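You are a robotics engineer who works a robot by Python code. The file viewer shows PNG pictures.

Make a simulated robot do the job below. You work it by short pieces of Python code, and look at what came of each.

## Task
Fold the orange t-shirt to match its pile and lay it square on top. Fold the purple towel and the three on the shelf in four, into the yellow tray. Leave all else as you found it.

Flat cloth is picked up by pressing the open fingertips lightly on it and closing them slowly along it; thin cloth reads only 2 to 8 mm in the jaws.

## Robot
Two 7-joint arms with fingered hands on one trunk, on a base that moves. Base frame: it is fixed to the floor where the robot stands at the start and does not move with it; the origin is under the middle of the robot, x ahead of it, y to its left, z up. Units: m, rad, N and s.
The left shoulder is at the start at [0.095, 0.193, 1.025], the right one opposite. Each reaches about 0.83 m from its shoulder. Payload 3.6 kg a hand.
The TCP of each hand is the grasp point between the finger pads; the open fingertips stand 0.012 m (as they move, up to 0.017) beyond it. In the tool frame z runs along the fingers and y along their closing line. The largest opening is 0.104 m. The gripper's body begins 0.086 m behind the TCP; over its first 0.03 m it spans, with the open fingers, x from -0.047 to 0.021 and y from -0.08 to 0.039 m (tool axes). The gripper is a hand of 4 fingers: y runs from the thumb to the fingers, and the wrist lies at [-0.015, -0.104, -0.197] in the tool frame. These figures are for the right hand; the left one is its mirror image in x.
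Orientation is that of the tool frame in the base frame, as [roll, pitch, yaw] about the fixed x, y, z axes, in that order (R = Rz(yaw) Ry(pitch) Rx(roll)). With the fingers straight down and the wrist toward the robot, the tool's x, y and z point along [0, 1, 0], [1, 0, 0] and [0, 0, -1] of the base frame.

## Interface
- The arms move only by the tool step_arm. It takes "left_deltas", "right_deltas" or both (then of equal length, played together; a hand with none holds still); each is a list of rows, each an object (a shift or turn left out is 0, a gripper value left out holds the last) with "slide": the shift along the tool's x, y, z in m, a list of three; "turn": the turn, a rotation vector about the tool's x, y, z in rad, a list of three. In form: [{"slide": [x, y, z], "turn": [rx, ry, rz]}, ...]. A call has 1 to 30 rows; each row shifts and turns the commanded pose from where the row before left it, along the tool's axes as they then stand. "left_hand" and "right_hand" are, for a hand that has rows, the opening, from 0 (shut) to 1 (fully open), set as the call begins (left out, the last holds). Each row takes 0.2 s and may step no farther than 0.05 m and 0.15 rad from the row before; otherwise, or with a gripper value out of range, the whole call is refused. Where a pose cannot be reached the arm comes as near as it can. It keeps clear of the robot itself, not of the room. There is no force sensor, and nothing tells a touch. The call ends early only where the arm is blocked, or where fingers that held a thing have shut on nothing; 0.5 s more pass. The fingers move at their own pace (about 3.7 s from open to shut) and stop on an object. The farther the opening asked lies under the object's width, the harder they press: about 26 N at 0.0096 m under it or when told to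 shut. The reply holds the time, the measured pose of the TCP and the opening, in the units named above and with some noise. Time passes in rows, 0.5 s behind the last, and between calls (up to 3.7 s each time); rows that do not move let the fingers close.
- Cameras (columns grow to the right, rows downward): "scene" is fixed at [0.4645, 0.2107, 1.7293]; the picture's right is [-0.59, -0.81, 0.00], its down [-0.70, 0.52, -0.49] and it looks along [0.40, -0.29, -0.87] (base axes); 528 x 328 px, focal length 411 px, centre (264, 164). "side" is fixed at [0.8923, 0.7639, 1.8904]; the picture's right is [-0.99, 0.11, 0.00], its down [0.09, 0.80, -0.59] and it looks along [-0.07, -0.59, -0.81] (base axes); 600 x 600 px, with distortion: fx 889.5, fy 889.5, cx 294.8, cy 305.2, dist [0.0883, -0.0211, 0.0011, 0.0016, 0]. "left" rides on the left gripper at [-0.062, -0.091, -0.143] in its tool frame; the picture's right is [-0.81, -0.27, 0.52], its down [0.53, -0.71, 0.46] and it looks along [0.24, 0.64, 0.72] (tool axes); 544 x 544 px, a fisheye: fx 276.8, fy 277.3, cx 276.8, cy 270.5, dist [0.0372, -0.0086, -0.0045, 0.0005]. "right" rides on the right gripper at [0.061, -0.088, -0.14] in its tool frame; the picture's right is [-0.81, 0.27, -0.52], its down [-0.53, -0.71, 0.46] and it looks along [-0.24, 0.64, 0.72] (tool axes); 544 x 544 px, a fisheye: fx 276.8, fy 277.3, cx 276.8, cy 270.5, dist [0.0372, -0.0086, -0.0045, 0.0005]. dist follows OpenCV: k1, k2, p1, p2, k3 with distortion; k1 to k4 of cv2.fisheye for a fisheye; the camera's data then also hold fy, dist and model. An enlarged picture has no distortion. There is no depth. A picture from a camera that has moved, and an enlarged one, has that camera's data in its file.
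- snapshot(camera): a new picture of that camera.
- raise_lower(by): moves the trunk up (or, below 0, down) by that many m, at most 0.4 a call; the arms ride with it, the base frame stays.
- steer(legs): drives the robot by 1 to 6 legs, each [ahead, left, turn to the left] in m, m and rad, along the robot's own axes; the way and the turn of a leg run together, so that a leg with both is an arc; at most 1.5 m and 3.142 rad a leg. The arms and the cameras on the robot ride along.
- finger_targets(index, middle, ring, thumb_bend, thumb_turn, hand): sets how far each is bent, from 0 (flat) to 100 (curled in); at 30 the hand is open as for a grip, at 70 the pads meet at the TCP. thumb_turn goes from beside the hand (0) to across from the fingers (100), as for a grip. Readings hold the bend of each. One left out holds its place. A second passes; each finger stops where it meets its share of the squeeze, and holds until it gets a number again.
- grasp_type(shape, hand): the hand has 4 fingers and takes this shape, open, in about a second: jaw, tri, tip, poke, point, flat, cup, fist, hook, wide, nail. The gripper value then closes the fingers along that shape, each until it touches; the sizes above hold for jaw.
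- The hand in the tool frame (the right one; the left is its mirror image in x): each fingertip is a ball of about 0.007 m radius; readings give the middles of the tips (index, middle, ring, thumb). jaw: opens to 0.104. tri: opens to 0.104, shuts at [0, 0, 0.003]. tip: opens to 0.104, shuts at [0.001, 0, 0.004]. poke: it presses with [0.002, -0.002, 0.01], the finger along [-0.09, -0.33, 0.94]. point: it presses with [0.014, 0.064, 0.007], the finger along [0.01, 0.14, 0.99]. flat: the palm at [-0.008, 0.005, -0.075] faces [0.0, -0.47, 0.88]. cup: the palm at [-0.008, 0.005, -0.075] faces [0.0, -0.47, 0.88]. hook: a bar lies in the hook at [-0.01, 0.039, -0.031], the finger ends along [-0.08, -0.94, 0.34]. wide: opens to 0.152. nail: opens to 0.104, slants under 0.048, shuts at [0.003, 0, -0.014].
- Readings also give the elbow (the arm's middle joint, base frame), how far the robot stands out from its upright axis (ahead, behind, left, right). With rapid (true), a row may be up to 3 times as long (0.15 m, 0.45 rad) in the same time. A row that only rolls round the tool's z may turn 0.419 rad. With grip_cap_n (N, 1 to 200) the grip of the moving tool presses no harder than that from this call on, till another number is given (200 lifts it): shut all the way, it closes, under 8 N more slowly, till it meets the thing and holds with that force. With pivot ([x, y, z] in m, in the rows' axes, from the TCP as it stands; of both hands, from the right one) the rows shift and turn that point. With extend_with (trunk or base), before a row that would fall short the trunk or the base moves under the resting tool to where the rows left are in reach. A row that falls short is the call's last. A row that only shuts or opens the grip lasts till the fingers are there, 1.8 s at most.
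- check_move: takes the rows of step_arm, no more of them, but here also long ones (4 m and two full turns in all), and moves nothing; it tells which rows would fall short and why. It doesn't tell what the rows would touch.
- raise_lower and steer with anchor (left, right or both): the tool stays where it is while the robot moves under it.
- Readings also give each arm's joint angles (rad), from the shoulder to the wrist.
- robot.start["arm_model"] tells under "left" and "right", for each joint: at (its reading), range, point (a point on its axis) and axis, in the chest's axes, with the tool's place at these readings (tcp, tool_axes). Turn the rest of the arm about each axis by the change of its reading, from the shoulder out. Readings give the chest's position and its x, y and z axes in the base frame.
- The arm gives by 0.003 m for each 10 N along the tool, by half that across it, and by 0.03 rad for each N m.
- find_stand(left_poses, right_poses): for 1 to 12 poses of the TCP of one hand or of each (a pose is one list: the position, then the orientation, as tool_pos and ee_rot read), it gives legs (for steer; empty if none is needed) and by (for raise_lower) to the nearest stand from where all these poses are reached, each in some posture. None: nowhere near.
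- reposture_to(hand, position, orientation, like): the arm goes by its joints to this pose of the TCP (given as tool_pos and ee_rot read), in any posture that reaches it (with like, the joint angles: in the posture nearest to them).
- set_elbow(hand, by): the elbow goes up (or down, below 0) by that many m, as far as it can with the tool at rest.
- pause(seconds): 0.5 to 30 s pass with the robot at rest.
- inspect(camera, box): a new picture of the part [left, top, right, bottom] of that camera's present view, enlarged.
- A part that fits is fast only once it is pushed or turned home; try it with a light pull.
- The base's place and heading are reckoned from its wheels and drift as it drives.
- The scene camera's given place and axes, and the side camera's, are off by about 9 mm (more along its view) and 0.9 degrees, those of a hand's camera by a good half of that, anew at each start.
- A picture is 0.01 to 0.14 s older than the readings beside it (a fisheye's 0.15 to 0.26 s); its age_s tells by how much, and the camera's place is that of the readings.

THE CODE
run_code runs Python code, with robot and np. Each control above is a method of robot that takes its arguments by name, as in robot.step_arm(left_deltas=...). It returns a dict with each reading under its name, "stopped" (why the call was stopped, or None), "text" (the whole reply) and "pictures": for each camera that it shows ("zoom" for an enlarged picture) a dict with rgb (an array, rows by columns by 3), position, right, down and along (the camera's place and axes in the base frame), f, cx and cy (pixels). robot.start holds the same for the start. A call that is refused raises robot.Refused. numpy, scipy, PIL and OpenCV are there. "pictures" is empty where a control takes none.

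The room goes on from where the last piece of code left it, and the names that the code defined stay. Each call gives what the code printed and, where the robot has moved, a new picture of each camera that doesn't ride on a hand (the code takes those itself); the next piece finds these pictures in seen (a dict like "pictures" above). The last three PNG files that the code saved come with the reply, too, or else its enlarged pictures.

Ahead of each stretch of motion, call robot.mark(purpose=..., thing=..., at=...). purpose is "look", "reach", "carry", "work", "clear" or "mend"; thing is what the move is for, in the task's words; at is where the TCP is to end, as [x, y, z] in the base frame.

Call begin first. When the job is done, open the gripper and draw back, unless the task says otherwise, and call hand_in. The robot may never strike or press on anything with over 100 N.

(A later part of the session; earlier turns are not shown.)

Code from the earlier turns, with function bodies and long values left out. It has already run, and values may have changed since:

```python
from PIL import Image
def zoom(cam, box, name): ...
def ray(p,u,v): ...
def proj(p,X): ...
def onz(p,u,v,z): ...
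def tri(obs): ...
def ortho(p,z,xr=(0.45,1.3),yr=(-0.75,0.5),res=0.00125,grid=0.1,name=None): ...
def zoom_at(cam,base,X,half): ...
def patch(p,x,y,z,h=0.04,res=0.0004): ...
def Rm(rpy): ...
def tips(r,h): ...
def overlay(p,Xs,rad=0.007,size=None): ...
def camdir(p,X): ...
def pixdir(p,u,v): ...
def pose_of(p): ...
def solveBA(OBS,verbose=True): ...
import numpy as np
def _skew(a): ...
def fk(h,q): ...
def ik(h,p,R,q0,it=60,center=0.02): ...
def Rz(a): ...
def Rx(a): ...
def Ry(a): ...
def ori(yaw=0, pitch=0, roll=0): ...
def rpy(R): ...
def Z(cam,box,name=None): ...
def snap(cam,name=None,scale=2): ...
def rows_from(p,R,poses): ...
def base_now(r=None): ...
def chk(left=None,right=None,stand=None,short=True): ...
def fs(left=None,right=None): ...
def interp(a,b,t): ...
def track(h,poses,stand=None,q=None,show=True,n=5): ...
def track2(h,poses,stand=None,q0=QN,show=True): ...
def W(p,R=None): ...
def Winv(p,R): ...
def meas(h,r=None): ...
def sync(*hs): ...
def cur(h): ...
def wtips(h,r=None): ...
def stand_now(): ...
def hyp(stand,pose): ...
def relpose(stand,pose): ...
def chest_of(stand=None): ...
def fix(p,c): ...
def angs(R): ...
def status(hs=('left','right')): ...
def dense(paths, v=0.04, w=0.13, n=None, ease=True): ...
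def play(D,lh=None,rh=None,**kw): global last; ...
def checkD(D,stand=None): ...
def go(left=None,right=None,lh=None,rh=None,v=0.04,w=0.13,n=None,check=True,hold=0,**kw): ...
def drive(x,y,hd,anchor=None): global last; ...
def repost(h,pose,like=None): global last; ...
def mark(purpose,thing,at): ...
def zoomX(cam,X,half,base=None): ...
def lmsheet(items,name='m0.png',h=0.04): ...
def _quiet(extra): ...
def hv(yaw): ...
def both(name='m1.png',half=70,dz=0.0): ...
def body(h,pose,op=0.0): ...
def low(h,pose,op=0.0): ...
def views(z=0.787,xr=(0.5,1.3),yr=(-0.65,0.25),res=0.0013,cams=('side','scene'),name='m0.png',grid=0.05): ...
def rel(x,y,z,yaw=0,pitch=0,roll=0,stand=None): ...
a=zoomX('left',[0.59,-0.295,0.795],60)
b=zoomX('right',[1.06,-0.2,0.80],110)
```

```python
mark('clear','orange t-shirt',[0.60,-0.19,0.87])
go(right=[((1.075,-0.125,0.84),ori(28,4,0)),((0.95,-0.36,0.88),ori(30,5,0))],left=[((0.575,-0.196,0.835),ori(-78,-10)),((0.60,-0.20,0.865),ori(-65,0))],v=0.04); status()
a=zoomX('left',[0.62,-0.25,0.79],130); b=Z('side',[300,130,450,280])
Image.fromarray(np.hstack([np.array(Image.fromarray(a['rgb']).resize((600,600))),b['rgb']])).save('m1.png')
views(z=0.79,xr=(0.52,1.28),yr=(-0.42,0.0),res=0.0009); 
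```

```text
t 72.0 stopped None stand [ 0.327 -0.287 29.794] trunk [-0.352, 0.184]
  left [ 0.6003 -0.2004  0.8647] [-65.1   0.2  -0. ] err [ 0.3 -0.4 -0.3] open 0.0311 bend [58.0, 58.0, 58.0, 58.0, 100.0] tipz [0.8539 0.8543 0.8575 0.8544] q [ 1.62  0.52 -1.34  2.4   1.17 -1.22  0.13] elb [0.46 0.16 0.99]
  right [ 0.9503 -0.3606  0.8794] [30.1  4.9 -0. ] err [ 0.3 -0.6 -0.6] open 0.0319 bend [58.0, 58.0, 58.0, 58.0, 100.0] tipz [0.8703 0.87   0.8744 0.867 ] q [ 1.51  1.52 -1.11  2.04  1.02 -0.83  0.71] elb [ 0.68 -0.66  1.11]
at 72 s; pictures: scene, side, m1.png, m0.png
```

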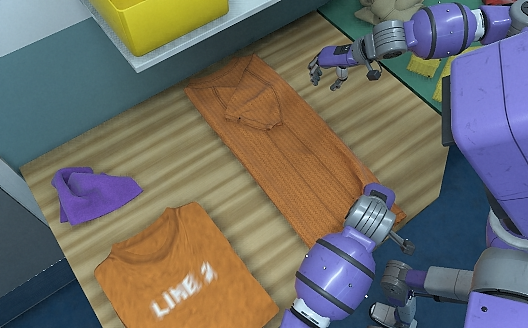

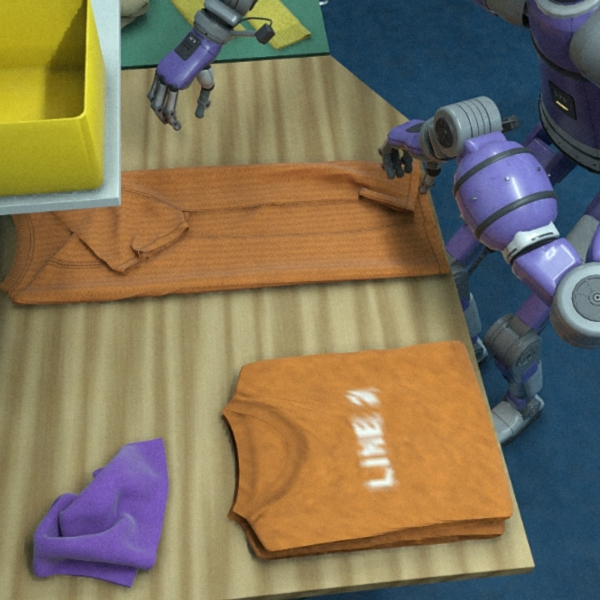

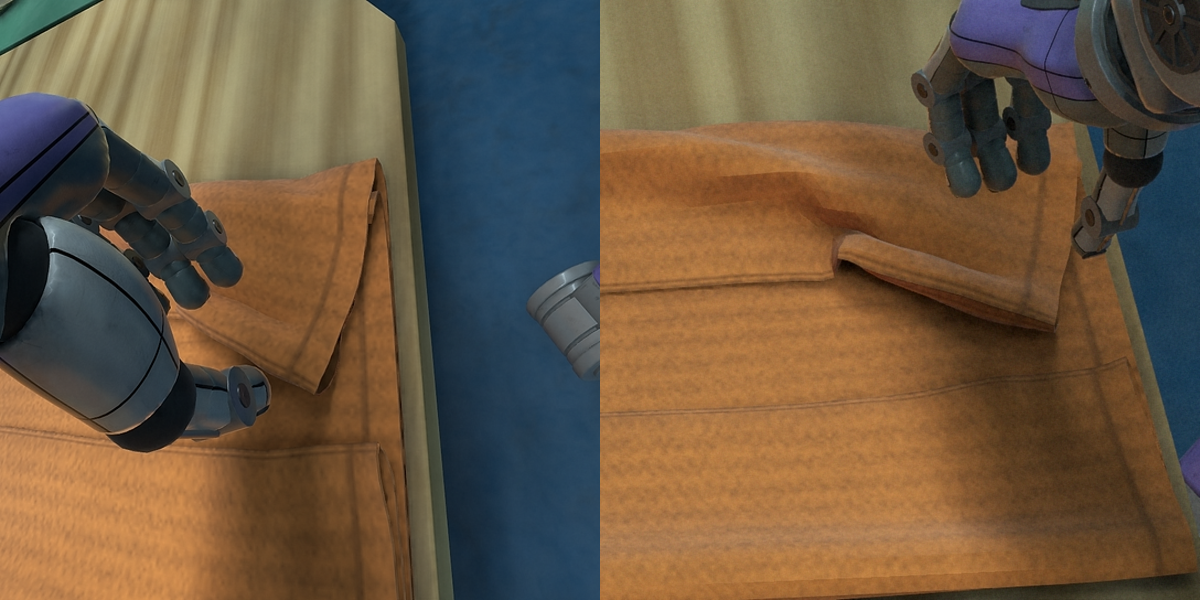

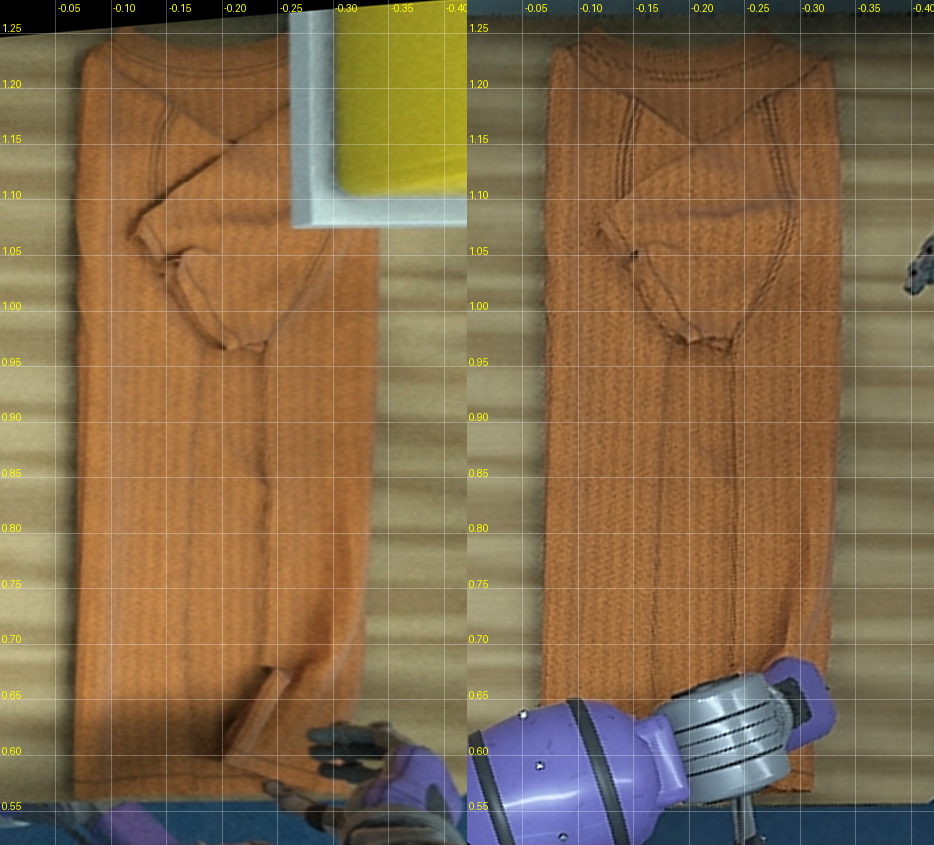

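```python
def tipTCP(h,X,R_,op,which=1):
    s=1 if h=='right' else -1; g=op/2+0.007
    t={0:[0.006*s,g,0.0045],1:[-0.003*s,g,0.0043],3:[0,-g,0.003]}[which]
    return np.array(X)-R_@t
for bx in (0.10,0.15,0.2):
    stand=(bx,-0.19,0)
    for h,y,yw in (('left',-0.095,-15),('right',-0.283,15)):
        print(bx); track2(h,[((0.58,y,0.83),ori(yw,35)),((0.56,y,0.775),ori(yw,35)),((0.545,y,0.79),ori(yw,50)),((0.72,y,0.99),ori(yw,25))],stand)
stand=(0.45,-0.19,0)
track2('left',[((1.02,-0.095,0.99),ori(-15,25)),((1.18,-0.095,0.815),ori(-10,0))],stand);
```

```text
0.1
left [ 0.58 -0.1   0.83] err 0.000 [ 0.96  0.93 -1.08  2.36 -0.38 -1.03  1.29] elbow [0.28 0.24 0.93] wrist [ 0.39 -0.03  0.93]
left [ 0.56 -0.1   0.78] err 0.000 [ 0.65  0.84 -0.91  2.26 -0.57 -0.87  1.26] elbow [0.22 0.22 0.89] wrist [ 0.37 -0.03  0.88]
left [ 0.55 -0.1   0.79] err 0.000 [ 0.3   0.69 -0.65  2.21 -1.15 -0.59  1.52] elbow [0.14 0.19 0.87] wrist [ 0.34 -0.02  0.84]
left [ 0.72 -0.1   0.99] err 0.000 [ 1.49  0.64 -0.74  2.01  0.52 -1.29  0.69] elbow [0.41 0.17 0.98] wrist [ 0.55 -0.03  1.12]
0.1
right [ 0.58 -0.28  0.83] err 0.000 [ 0.96  0.91 -1.08  2.36 -0.38 -1.03  1.28] elbow [ 0.28 -0.61  0.93] wrist [ 0.39 -0.35  0.93]
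right [ 0.56 -0.28  0.78] err 0.000 [ 0.66  0.82 -0.91  2.26 -0.57 -0.87  1.25] elbow [ 0.22 -0.6   0.89] wrist [ 0.37 -0.35  0.88]
right [ 0.55 -0.28  0.79] err 0.000 [ 0.31  0.68 -0.66  2.2  -1.14 -0.59  1.5 ] elbow [ 0.14 -0.56  0.87] wrist [ 0.34 -0.35  0.84]
right [ 0.72 -0.28  0.99] err 0.000 [ 1.49  0.62 -0.74  2.    0.51 -1.3   0.69] elbow [ 0.41 -0.55  0.98] wrist [ 0.55 -0.34  1.12]
0.15
left [ 0.58 -0.1   0.83] err 0.002 [ 0.35  0.66 -0.54  2.48 -0.35 -0.89  0.8 ] elbow [0.21 0.18 0.86] wrist [ 0.39 -0.03  0.93]
left [ 0.56 -0.1   0.78] err 0.000 [ 0.18  0.6  -0.51  2.37 -0.54 -0.68  0.86] elbow [0.16 0.17 0.86] wrist [ 0.37 -0.03  0.88]
left [ 0.55 -0.1   0.79] err 0.000 [-0.11  0.28 -0.26  2.29 -1.01 -0.14  1.06] elbow [0.07 0.08 0.86] wrist [ 0.34 -0.02  0.84]
left [ 0.72 -0.1   0.99] err 0.000 [ 1.33  0.59 -0.58  2.21  0.46 -1.46  0.65] elbow [0.44 0.16 0.95] wrist [ 0.55 -0.03  1.12]
0.15
right [ 0.58 -0.28  0.83] err 0.001 [ 0.36  0.64 -0.55  2.48 -0.35 -0.9   0.78] elbow [ 0.21 -0.56  0.86] wrist [ 0.39 -0.35  0.93]
right [ 0.56 -0.28  0.78] err 0.000 [ 0.19  0.59 -0.52  2.36 -0.54 -0.69  0.85] elbow [ 0.16 -0.54  0.86] wrist [ 0.37 -0.35  0.88]
right [ 0.55 -0.28  0.79] err 0.000 [-0.1   0.28 -0.28  2.29 -1.01 -0.15  1.06] elbow [ 0.07 -0.46  0.86] wrist [ 0.34 -0.35  0.84]
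right [ 0.72 -0.28  0.99] err 0.000 [ 1.33  0.57 -0.59  2.2   0.45 -1.47  0.64] elbow [ 0.44 -0.54  0.94] wrist [ 0.55 -0.34  1.12]
0.2
left [ 0.58 -0.1   0.83] err 0.038 [ 0.04  0.47 -0.4   2.48 -0.43 -0.64  0.62] elbow [0.17 0.13 0.86] wrist [ 0.4  -0.03  0.9 ]
left [ 0.56 -0.1   0.78] err 0.028 [-0.11  0.43 -0.36  2.45 -0.52 -0.51  0.63] elbow [0.13 0.12 0.87] wrist [ 0.37 -0.03  0.88]
left [ 0.55 -0.1   0.79] err 0.000 [-0.32  0.12 -0.17  2.34 -0.77  0.08  0.71] elbow [0.06 0.04 0.9 ] wrist [ 0.34 -0.02  0.84]
left [ 0.72 -0.1   0.99] err 0.043 [ 1.23  0.57 -0.51  2.4   0.43 -1.6   0.65] elbow [0.47 0.16 0.92] wrist [ 0.55 -0.03  1.12]
0.2
right [ 0.58 -0.28  0.83] err 0.037 [ 0.07  0.49 -0.43  2.48 -0.47 -0.66  0.66] elbow [ 0.17 -0.52  0.86] wrist [ 0.4  -0.35  0.9 ]
right [ 0.56 -0.28  0.78] err 0.028 [-0.08  0.47 -0.41  2.44 -0.59 -0.55  0.73] elbow [ 0.13 -0.51  0.87] wrist [ 0.37 -0.35  0.88]
right [ 0.55 -0.28  0.79] err 0.000 [-0.32  0.11 -0.17  2.34 -0.91  0.08  0.84] elbow [ 0.06 -0.41  0.9 ] wrist [ 0.34 -0.35  0.84]
right [ 0.72 -0.28  0.99] err 0.041 [ 1.19  0.48 -0.46  2.39  0.39 -1.64  0.57] elbow [ 0.47 -0.52  0.91] wrist [ 0.55 -0.34  1.12]
left [ 1.02 -0.1   0.99] err 0.000 [ 1.7   0.85 -1.06  2.21  0.56 -1.26  1.01] elbow [0.74 0.22 1.04] wrist [ 0.85 -0.03  1.12]
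left [ 1.18 -0.1   0.82] err 0.000 [ 1.74  0.3  -1.13  0.93  0.82 -1.01  0.45] elbow [0.82 0.07 1.02] wrist [ 1.08 -0.06  1.01]
at 72 s; pictures: none, as the robot has not moved
```

```python
mark('reach','orange t-shirt, hem',[0.575,-0.095,0.80])
drive(0.10,-0.19,0); status()
PL=ori(-15,35); PR=ori(15,35)
ok=go(left=[((0.52,-0.17,0.86),ori(-50,15)),((0.565,-0.09,0.82),PL)],right=[((0.62,-0.42,0.87),ori(10,20)),((0.565,-0.288,0.82),PR)],lh=0.6,rh=0.6,v=0.04); status()
lmsheet([('left',(0.563,-0.063,0.784)),('left',(0.555,-0.19,0.781)),('right',(0.555,-0.19,0.781)),('right',(0.563,-0.312,0.784)),('side',(0.563,-0.063,0.784)),('side',(0.555,-0.19,0.781)),('scene',(0.555,-0.19,0.781)),('scene',(0.563,-0.312,0.784))],h=0.03)
a=snap('left'); b=snap('right'); Image.fromarray(np.hstack([a['rgb'],b['rgb']])).save('m1.png')
```

```text
t 74.4 stopped None stand [ 0.103 -0.196 -0.344] trunk [-0.351, 0.185]
  left [ 0.3829 -0.2528  0.8648] [-95.1   0.2   0. ] err [0. 0. 0.] open 0.0311 bend [58.0, 58.0, 58.0, 58.0, 100.0] tipz [0.854  0.8544 0.8576 0.8545] q [ 1.62  0.52 -1.34  2.4   1.17 -1.22  0.13] elb [0.44 0.13 0.99]
  right [ 0.6068 -0.5659  0.8798] [0.2 5.  0. ] err [0. 0. 0.] open 0.0319 bend [58.0, 58.0, 58.0, 58.0, 100.0] tipz [0.8707 0.8704 0.8749 0.8673] q [ 1.51  1.53 -1.11  2.04  1.02 -0.83  0.71] elb [ 0.22 -0.7   1.11]
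t 77.5 stopped None stand [ 0.103 -0.196 -0.458] trunk [-0.351, 0.185]
  left [ 0.5651 -0.09    0.8206] [-14.8  35.2  -0.2] err [0.1 0.  0.6] open 0.0625 bend [46.0, 46.0, 46.0, 46.0, 100.0] tipz [0.8323 0.8319 0.8352 0.7888] q [ 0.72  0.9  -0.88  2.39 -0.43 -0.96  1.2 ] elb [0.24 0.23 0.91]
  right [ 0.5644 -0.2878  0.821 ] [14.7 35.1  0.2] err [-0.6  0.2  1. ] open 0.0607 bend [46.0, 46.0, 46.0, 48.0, 100.0] tipz [0.8324 0.8322 0.8359 0.7887] q [ 1.05  0.97 -1.26  2.39 -0.48 -1.08  1.42] elb [ 0.28 -0.63  0.95]
at 77 s; pictures: scene, side, m0.png, m1.png
```

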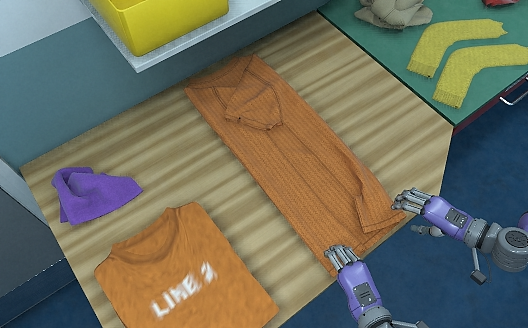

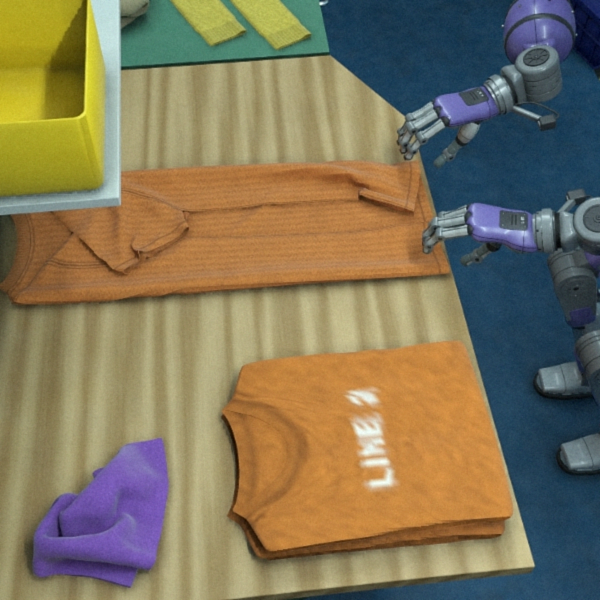

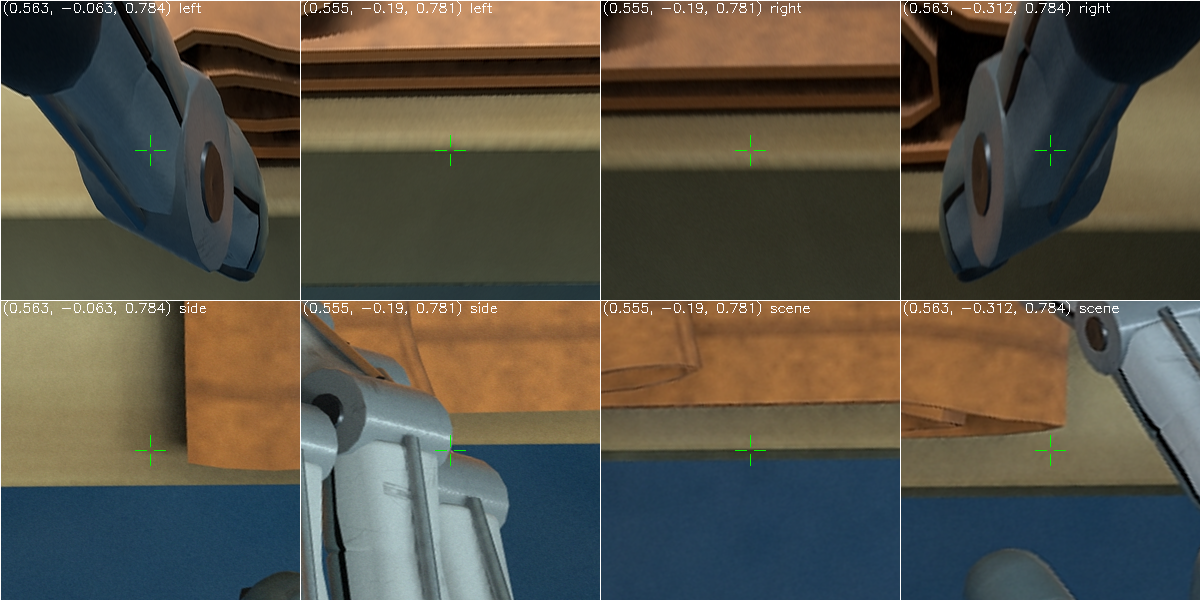

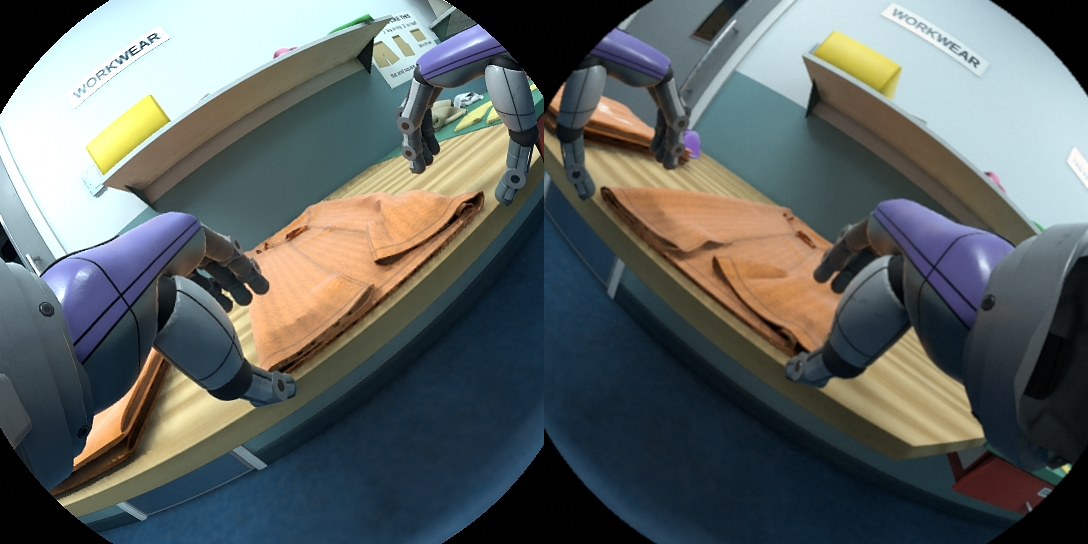

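```python
def tipcheck(name='m2.png',cams=('side','scene'),hs=('left','right')):
    out=[]
    for c in cams:
        b=snap(c)
        for h in hs:
            T=wtips(h); p=zoomX(c,T.mean(0),55 if c=='side' else 32,b)
            out.append(np.array(Image.fromarray(overlay(p,T)).resize((450,int(450*p['rgb'].shape[0]/p['rgb'].shape[1])))) if p is not None else np.zeros((10,450,3),np.uint8))
    Hh=max(o.shape[0] for o in out); out=[np.vstack([o,np.zeros((Hh-o.shape[0],450,3),np.uint8)]) for o in out]
    Image.fromarray(np.hstack(out) if len(out)<=2 else np.vstack([np.hstack(out[:2]),np.hstack(out[2:])])).save(name)
tipcheck()
fl=np.array([0.590,-0.094,0.7915]); fr=np.array([0.594,-0.288,0.7915])
go(left=[(tipTCP('left',fl+[0,0,0.015],PL,0.062),PL),(tipTCP('left',fl,PL,0.062),PL)],right=[(tipTCP('right',fr+[0,0,0.015],PR,0.062),PR),(tipTCP('right',fr,PR,0.062),PR)],v=0.012); status()
both('m1.png',110);
```

```text
t 78.9 stopped None stand [ 0.103 -0.196 -0.458] trunk [-0.351, 0.185]
  left [ 0.5563 -0.0876  0.7734] [-15.   35.1  -0.1] err [-0.5  0.6  0.2] open 0.0626 bend [46.0, 46.0, 46.0, 46.0, 100.0] tipz [0.785  0.7847 0.788  0.7416] q [ 0.62  0.87 -0.9   2.27 -0.61 -0.86  1.31] elb [0.22 0.22 0.9 ]
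  right [ 0.56   -0.2934  0.774 ] [14.7 35.1  0.2] err [-0.8  0.4  0.8] open 0.061 bend [46.0, 46.0, 46.0, 48.0, 100.0] tipz [0.7866 0.7852 0.7889 0.7417] q [ 0.95  0.95 -1.27  2.26 -0.64 -0.99  1.52] elb [ 0.27 -0.62  0.93]
at 79 s; pictures: scene, side, m2.png, m1.png
```

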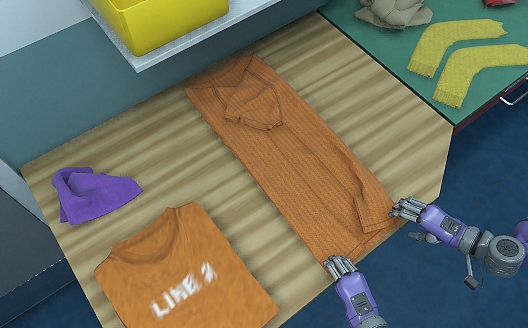

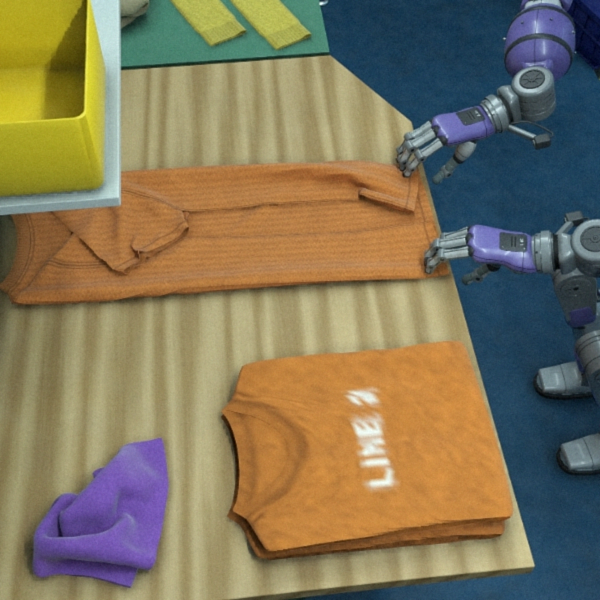

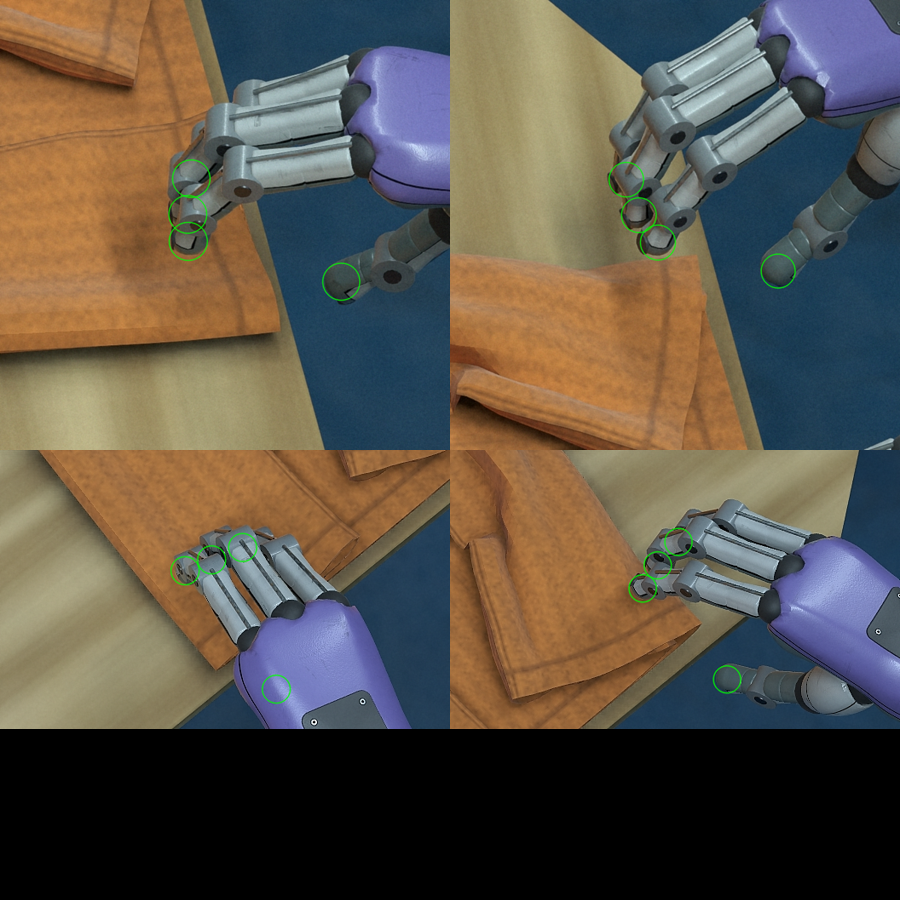

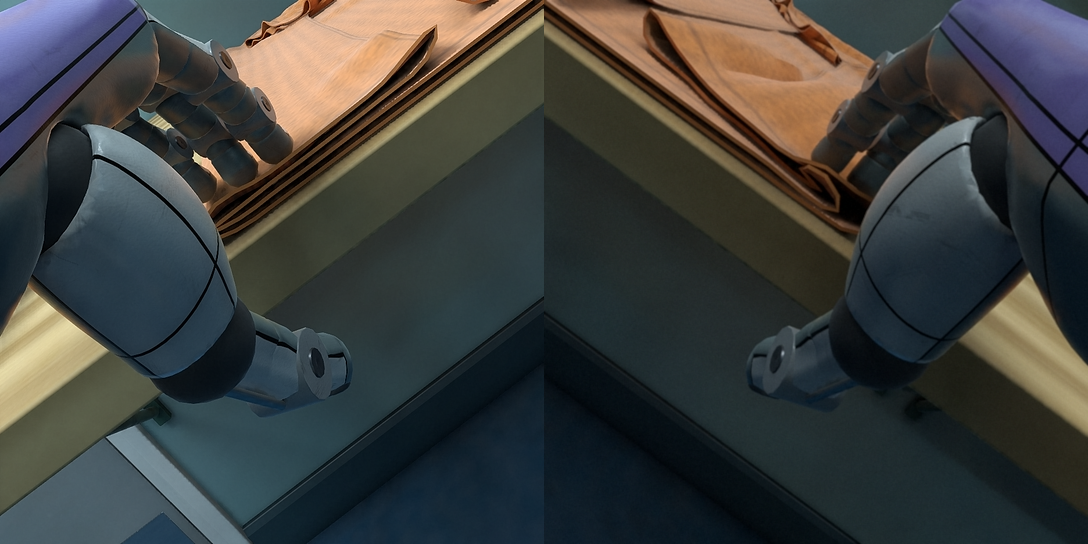

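```python
d=np.array([-0.031,0,-0.0015])
go(left=[(tipTCP('left',fl+[-0.002,0,-0.0015],PL,0.062),PL),(tipTCP('left',fl+d,PL,0.062),PL)],right=[(tipTCP('right',fr+[-0.002,0,-0.0015],PR,0.062),PR),(tipTCP('right',fr+d+[-0.002,0,0],PR,0.062),PR)],v=0.008); status()
both('m1.png',110); Z('side',[340,120,520,300],'m0.png');
```

```text
t 80.6 stopped None stand [ 0.103 -0.196 -0.458] trunk [-0.351, 0.185]
  left [ 0.5254 -0.0878  0.7725] [-14.9  35.2  -0.1] err [-0.4  0.4  0.8] open 0.0626 bend [46.0, 46.0, 46.0, 46.0, 100.0] tipz [0.7842 0.7846 0.7871 0.7407] q [ 0.52  0.9  -0.9   2.34 -0.7  -0.88  1.33] elb [0.2  0.23 0.9 ]
  right [ 0.5274 -0.2936  0.7722] [14.6 35.2  0.2] err [-0.4  0.2  0.5] open 0.0623 bend [46.0, 46.0, 46.0, 46.0, 100.0] tipz [0.7839 0.7837 0.7872 0.7404] q [ 0.89  0.98 -1.31  2.33 -0.74 -1.05  1.55] elb [ 0.25 -0.63  0.94]
at 81 s; pictures: scene, side, m1.png, m0.png
```

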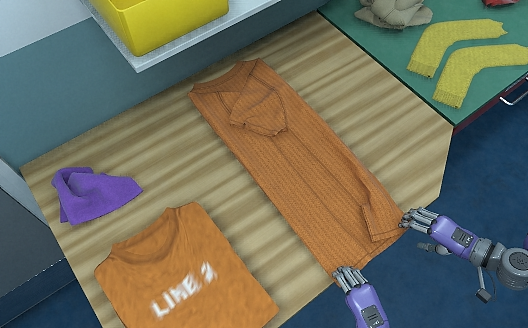

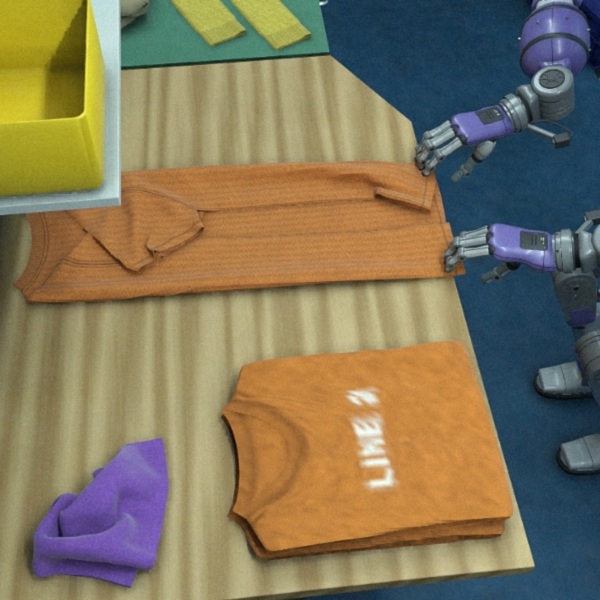

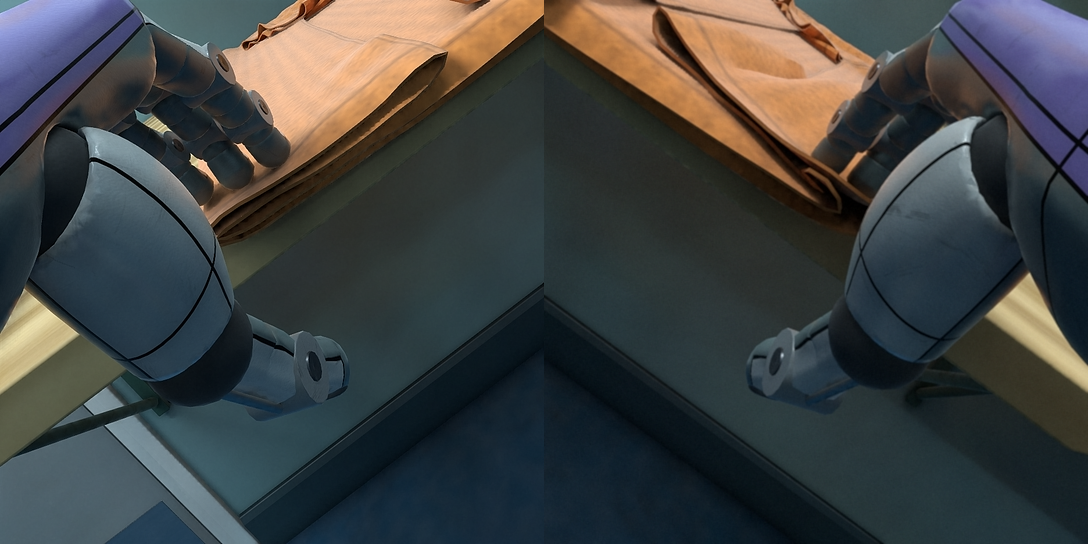

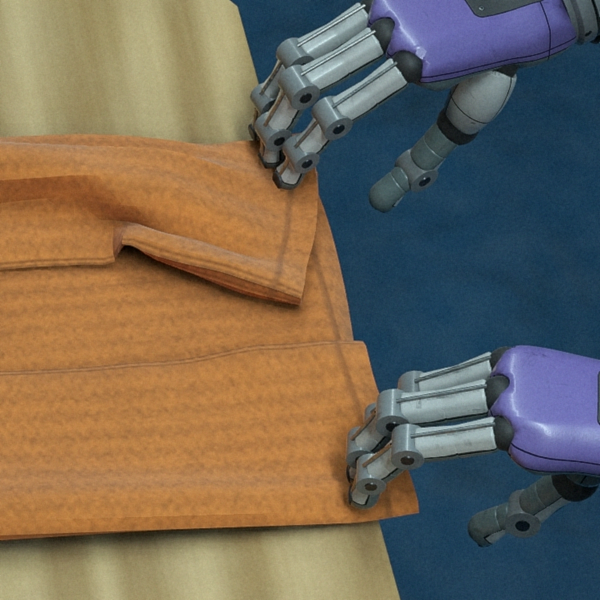

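```python
PL2=ori(-15,50); PR2=ori(15,50)
go(left=[((0.534,-0.090,0.785),ori(-15,42)),((0.5445,-0.092,0.791),PL2)],right=[((0.536,-0.292,0.785),ori(15,42)),((0.5465,-0.290,0.791),PR2)],lh=0,rh=0,n=6,hold=7); status()
both('m1.png',80);
```

```text
t 84.6 stopped None stand [ 0.103 -0.196 -0.458] trunk [-0.351, 0.185]
  left [ 0.5438 -0.0915  0.7918] [-15.1  50.1   0. ] err [-0.7  0.5  0.8] open 0.0 bend [70.0, 71.0, 72.0, 72.0, 100.0] tipz [0.7842 0.7847 0.7855 0.7786] q [ 0.43  0.83 -0.84  2.22 -1.18 -0.76  1.65] elb [0.18 0.22 0.89]
  right [ 0.5463 -0.2903  0.7918] [14.8 50.1  0. ] err [-0.2 -0.3  0.8] open 0.0 bend [68.0, 72.0, 72.0, 70.0, 100.0] tipz [0.7859 0.7815 0.7842 0.7797] q [ 0.82  0.94 -1.29  2.22 -1.14 -1.01  1.78] elb [ 0.24 -0.62  0.92]
at 85 s; pictures: scene, side, m1.png
```

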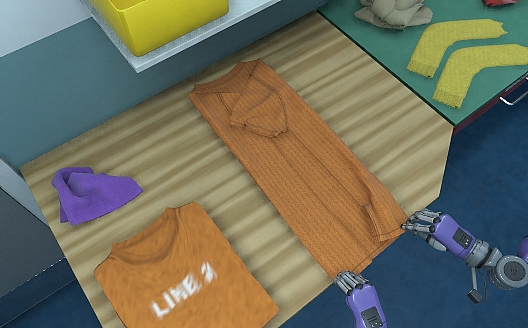

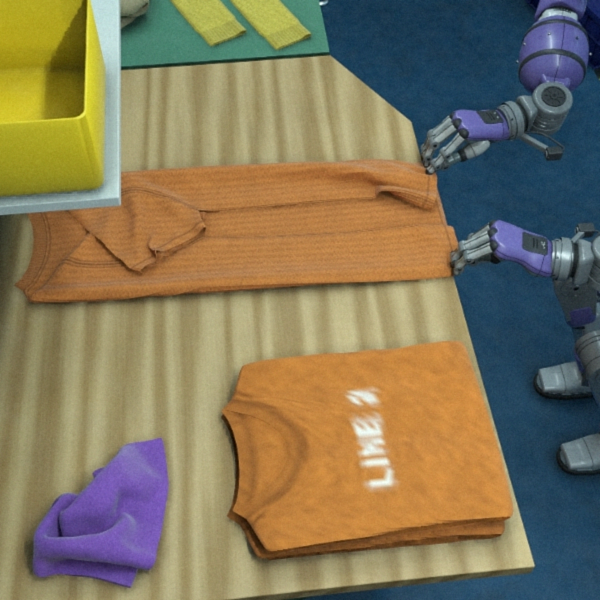

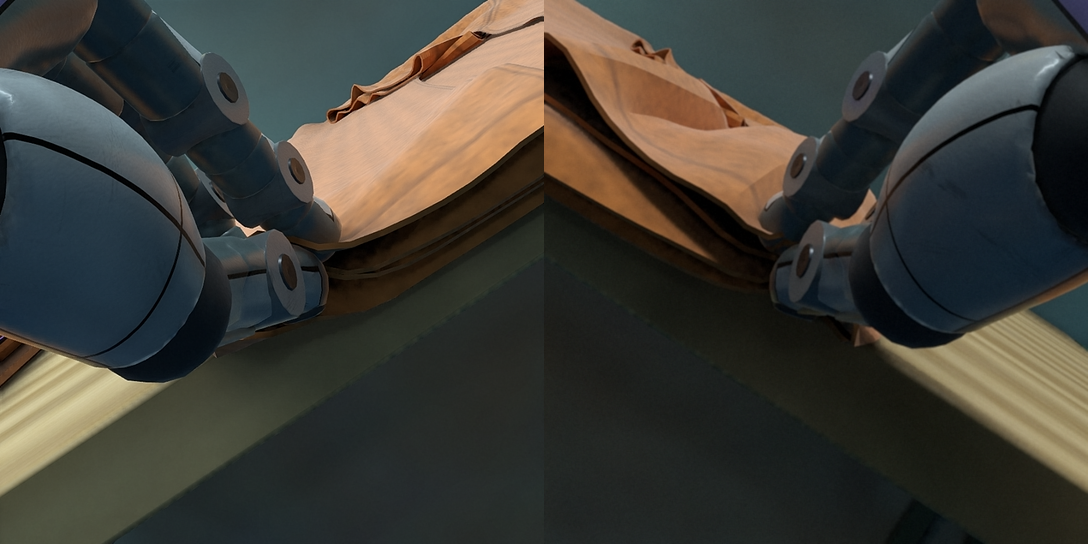

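```python
both('m1.png',40)
a=Z('side',[410,140,480,210]); b=Z('side',[425,215,495,285]); Image.fromarray(np.hstack([b['rgb'],a['rgb']])).save('m0.png')
a=zoomX('left',meas('right')[0],45); b=zoomX('right',meas('left')[0],45); Image.fromarray(np.hstack([b['rgb'],a['rgb']])).save('m2.png')
```

```text
at 85 s; pictures: m1.png, m0.png, m2.png
```

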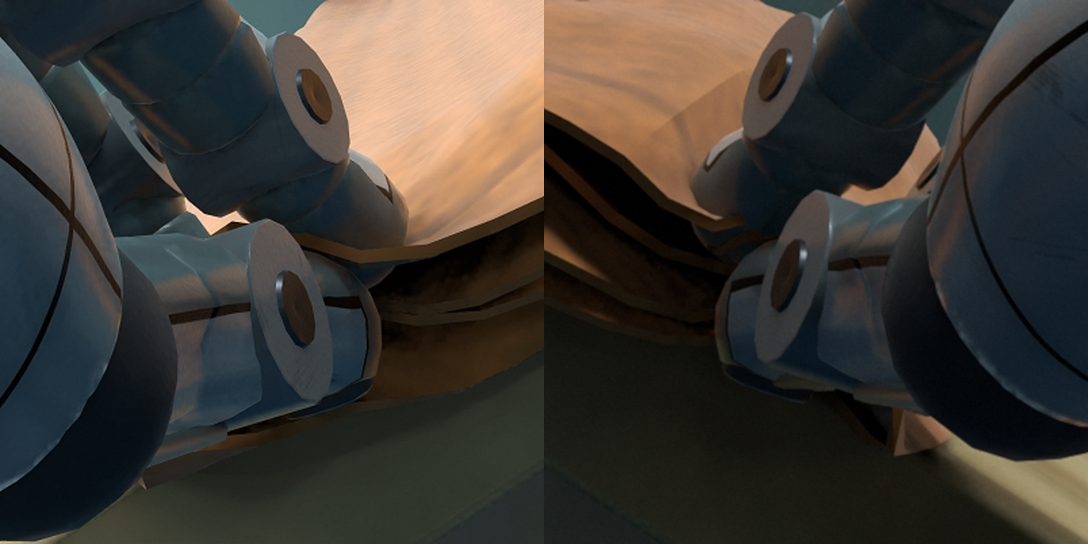

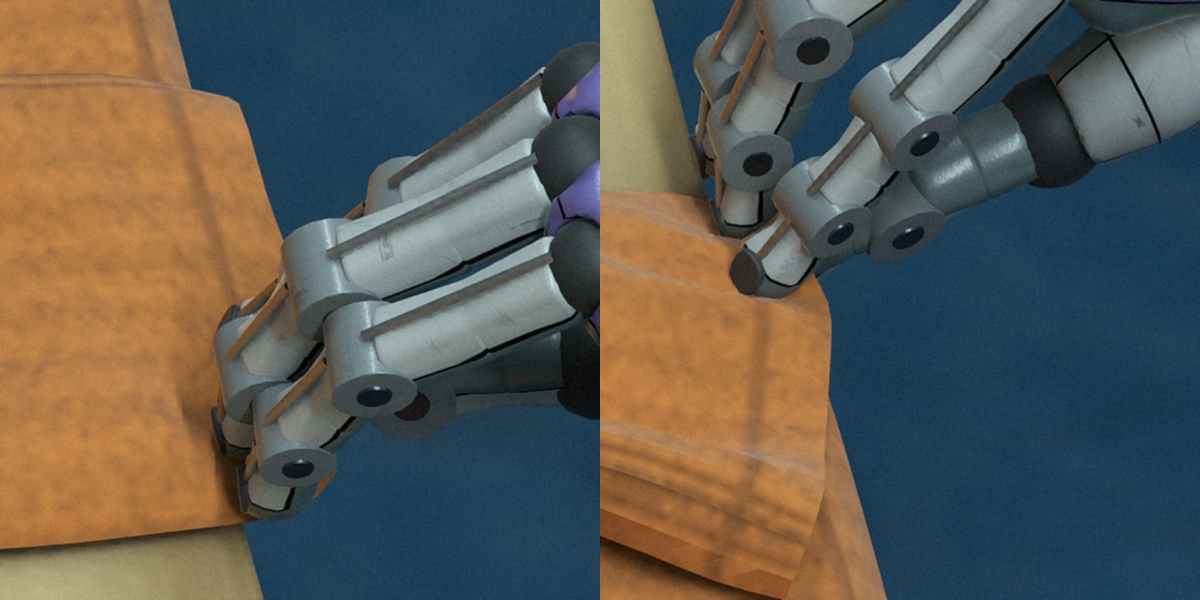

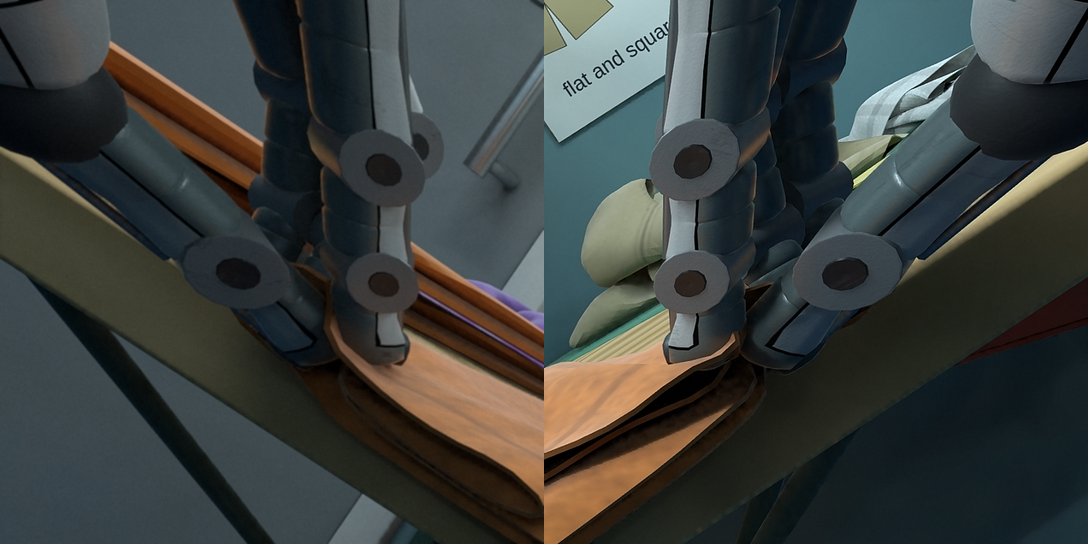

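```python
mark('work','orange t-shirt, fold the hem up to the shoulders',[1.17,-0.09,0.815])
go(left=[((0.546,-0.091,0.82),ori(-15,46)),((0.59,-0.088,0.89),ori(-15,36))],right=[((0.548,-0.291,0.82),ori(15,46)),((0.592,-0.298,0.89),ori(15,36))],v=0.025); status()
a=snap('left'); b=snap('right'); Image.fromarray(np.hstack([a['rgb'],b['rgb']])).save('m0.png')
a=zoomX('left',meas('right')[0],70); b=zoomX('right',meas('left')[0],70); Image.fromarray(np.hstack([b['rgb'],a['rgb']])).save('m2.png'); both('m1.png',80);
```

```text
t 86.4 stopped None stand [ 0.103 -0.196 -0.458] trunk [-0.351, 0.185]
  left [ 0.5894 -0.088   0.8903] [-14.7  35.9  -0.1] err [-0.6  0.   0.3] open 0.0 bend [70.0, 71.0, 72.0, 72.0, 100.0] tipz [0.8813 0.8821 0.8838 0.8797] q [ 0.9   0.91 -0.82  2.48 -0.16 -1.09  1.08] elb [0.28 0.23 0.93]
  right [ 0.5922 -0.2983  0.8906] [14.9 36.1 -0.2] err [ 0.2 -0.3  0.6] open 0.0 bend [68.0, 72.0, 72.0, 70.0, 100.0] tipz [0.8828 0.8799 0.8831 0.8791] q [ 1.2   1.01 -1.14  2.46 -0.2  -1.11  1.3 ] elb [ 0.3  -0.64  0.98]
at 87 s; pictures: scene, side, m0.png, m2.png, m1.png
```

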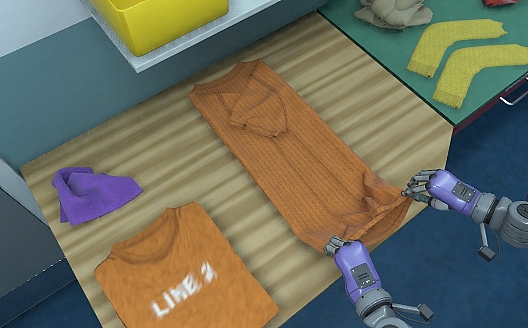

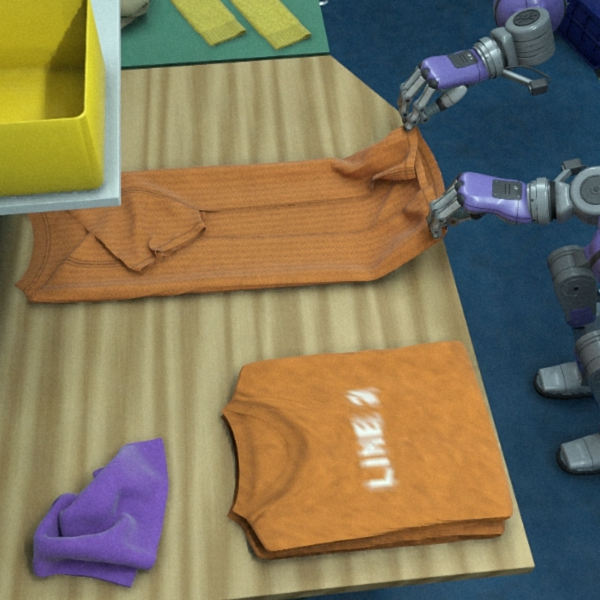

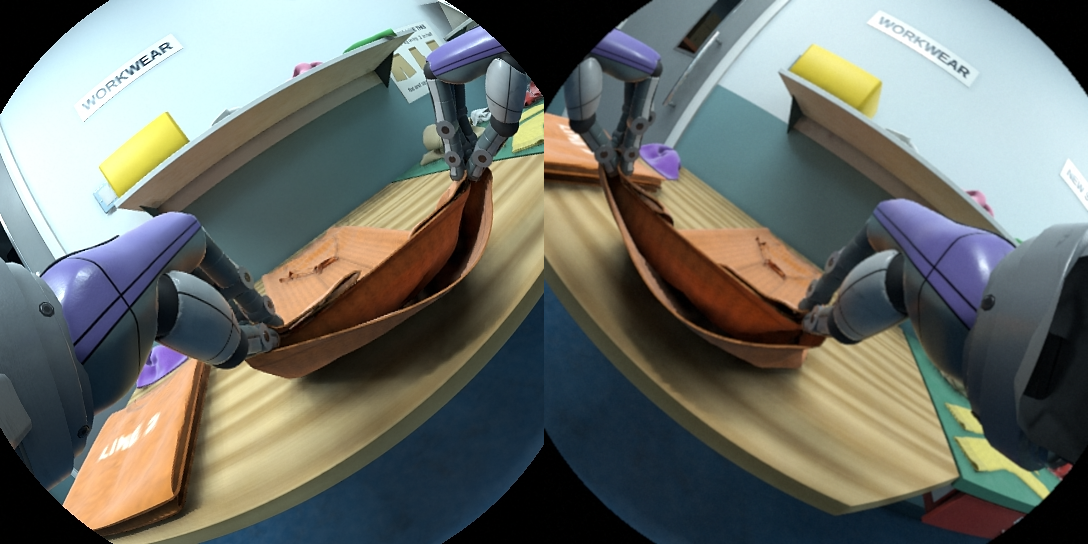

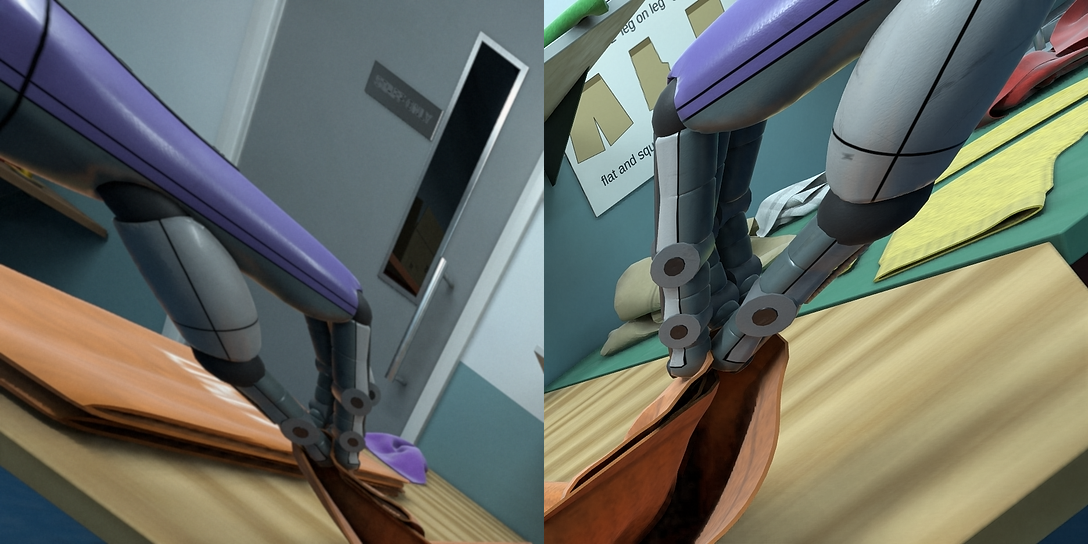

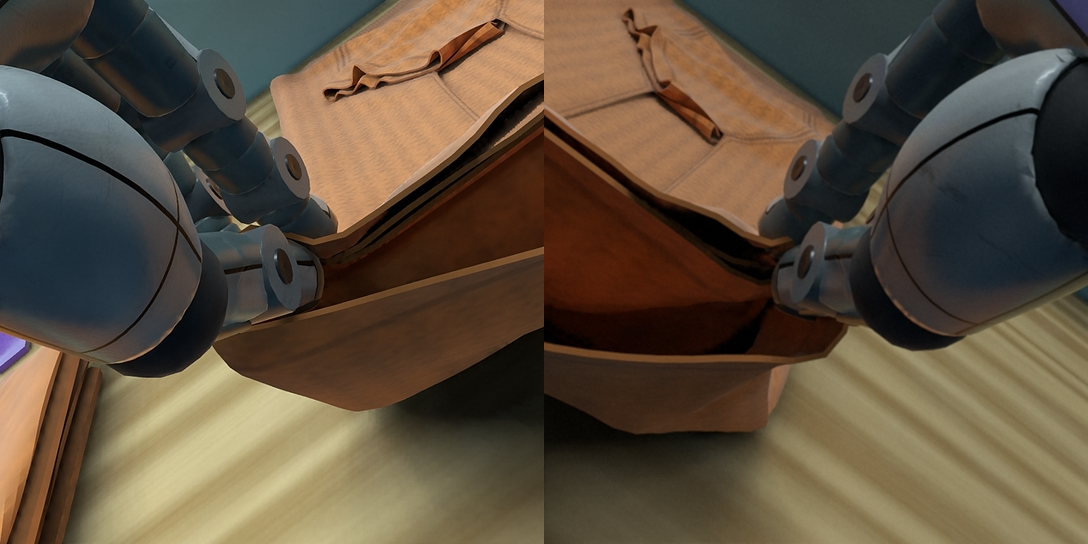

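```python
ok=go(left=[((0.66,-0.092,0.96),ori(-15,30)),((0.72,-0.095,0.99),ori(-15,25))],right=[((0.66,-0.298,0.96),ori(15,30)),((0.72,-0.30,0.99),ori(15,25))],v=0.03)
if ok:
    drive(0.40,-0.20,0); status(); views(z=0.79,xr=(0.52,1.28),yr=(-0.45,0.05),res=0.001)
    a=snap('left'); b=snap('right'); Image.fromarray(np.hstack([a['rgb'],b['rgb']])).save('m1.png')
```

```text
t 91.1 stopped None stand [ 0.4   -0.196  0.115] trunk [-0.352, 0.185]
  left [ 1.011  -0.0932  0.9906] [-14.2  25.3  -0.1] err [0. 0. 0.] open 0.0 bend [70.0, 71.0, 72.0, 72.0, 100.0] tipz [0.9807 0.9816 0.984  0.9806] q [ 1.51  0.67 -0.78  2.03  0.52 -1.28  0.74] elb [0.7  0.18 0.99]
  right [ 1.0135 -0.2988  0.9902] [15.6 25.1  0.1] err [0. 0. 0.] open 0.0 bend [68.0, 72.0, 72.0, 70.0, 100.0] tipz [0.981  0.9793 0.9826 0.9792] q [ 1.72  0.81 -1.05  2.02  0.6  -1.14  0.9 ] elb [ 0.7  -0.6   1.04]
at 91 s; pictures: scene, side, m0.png, m1.png
```

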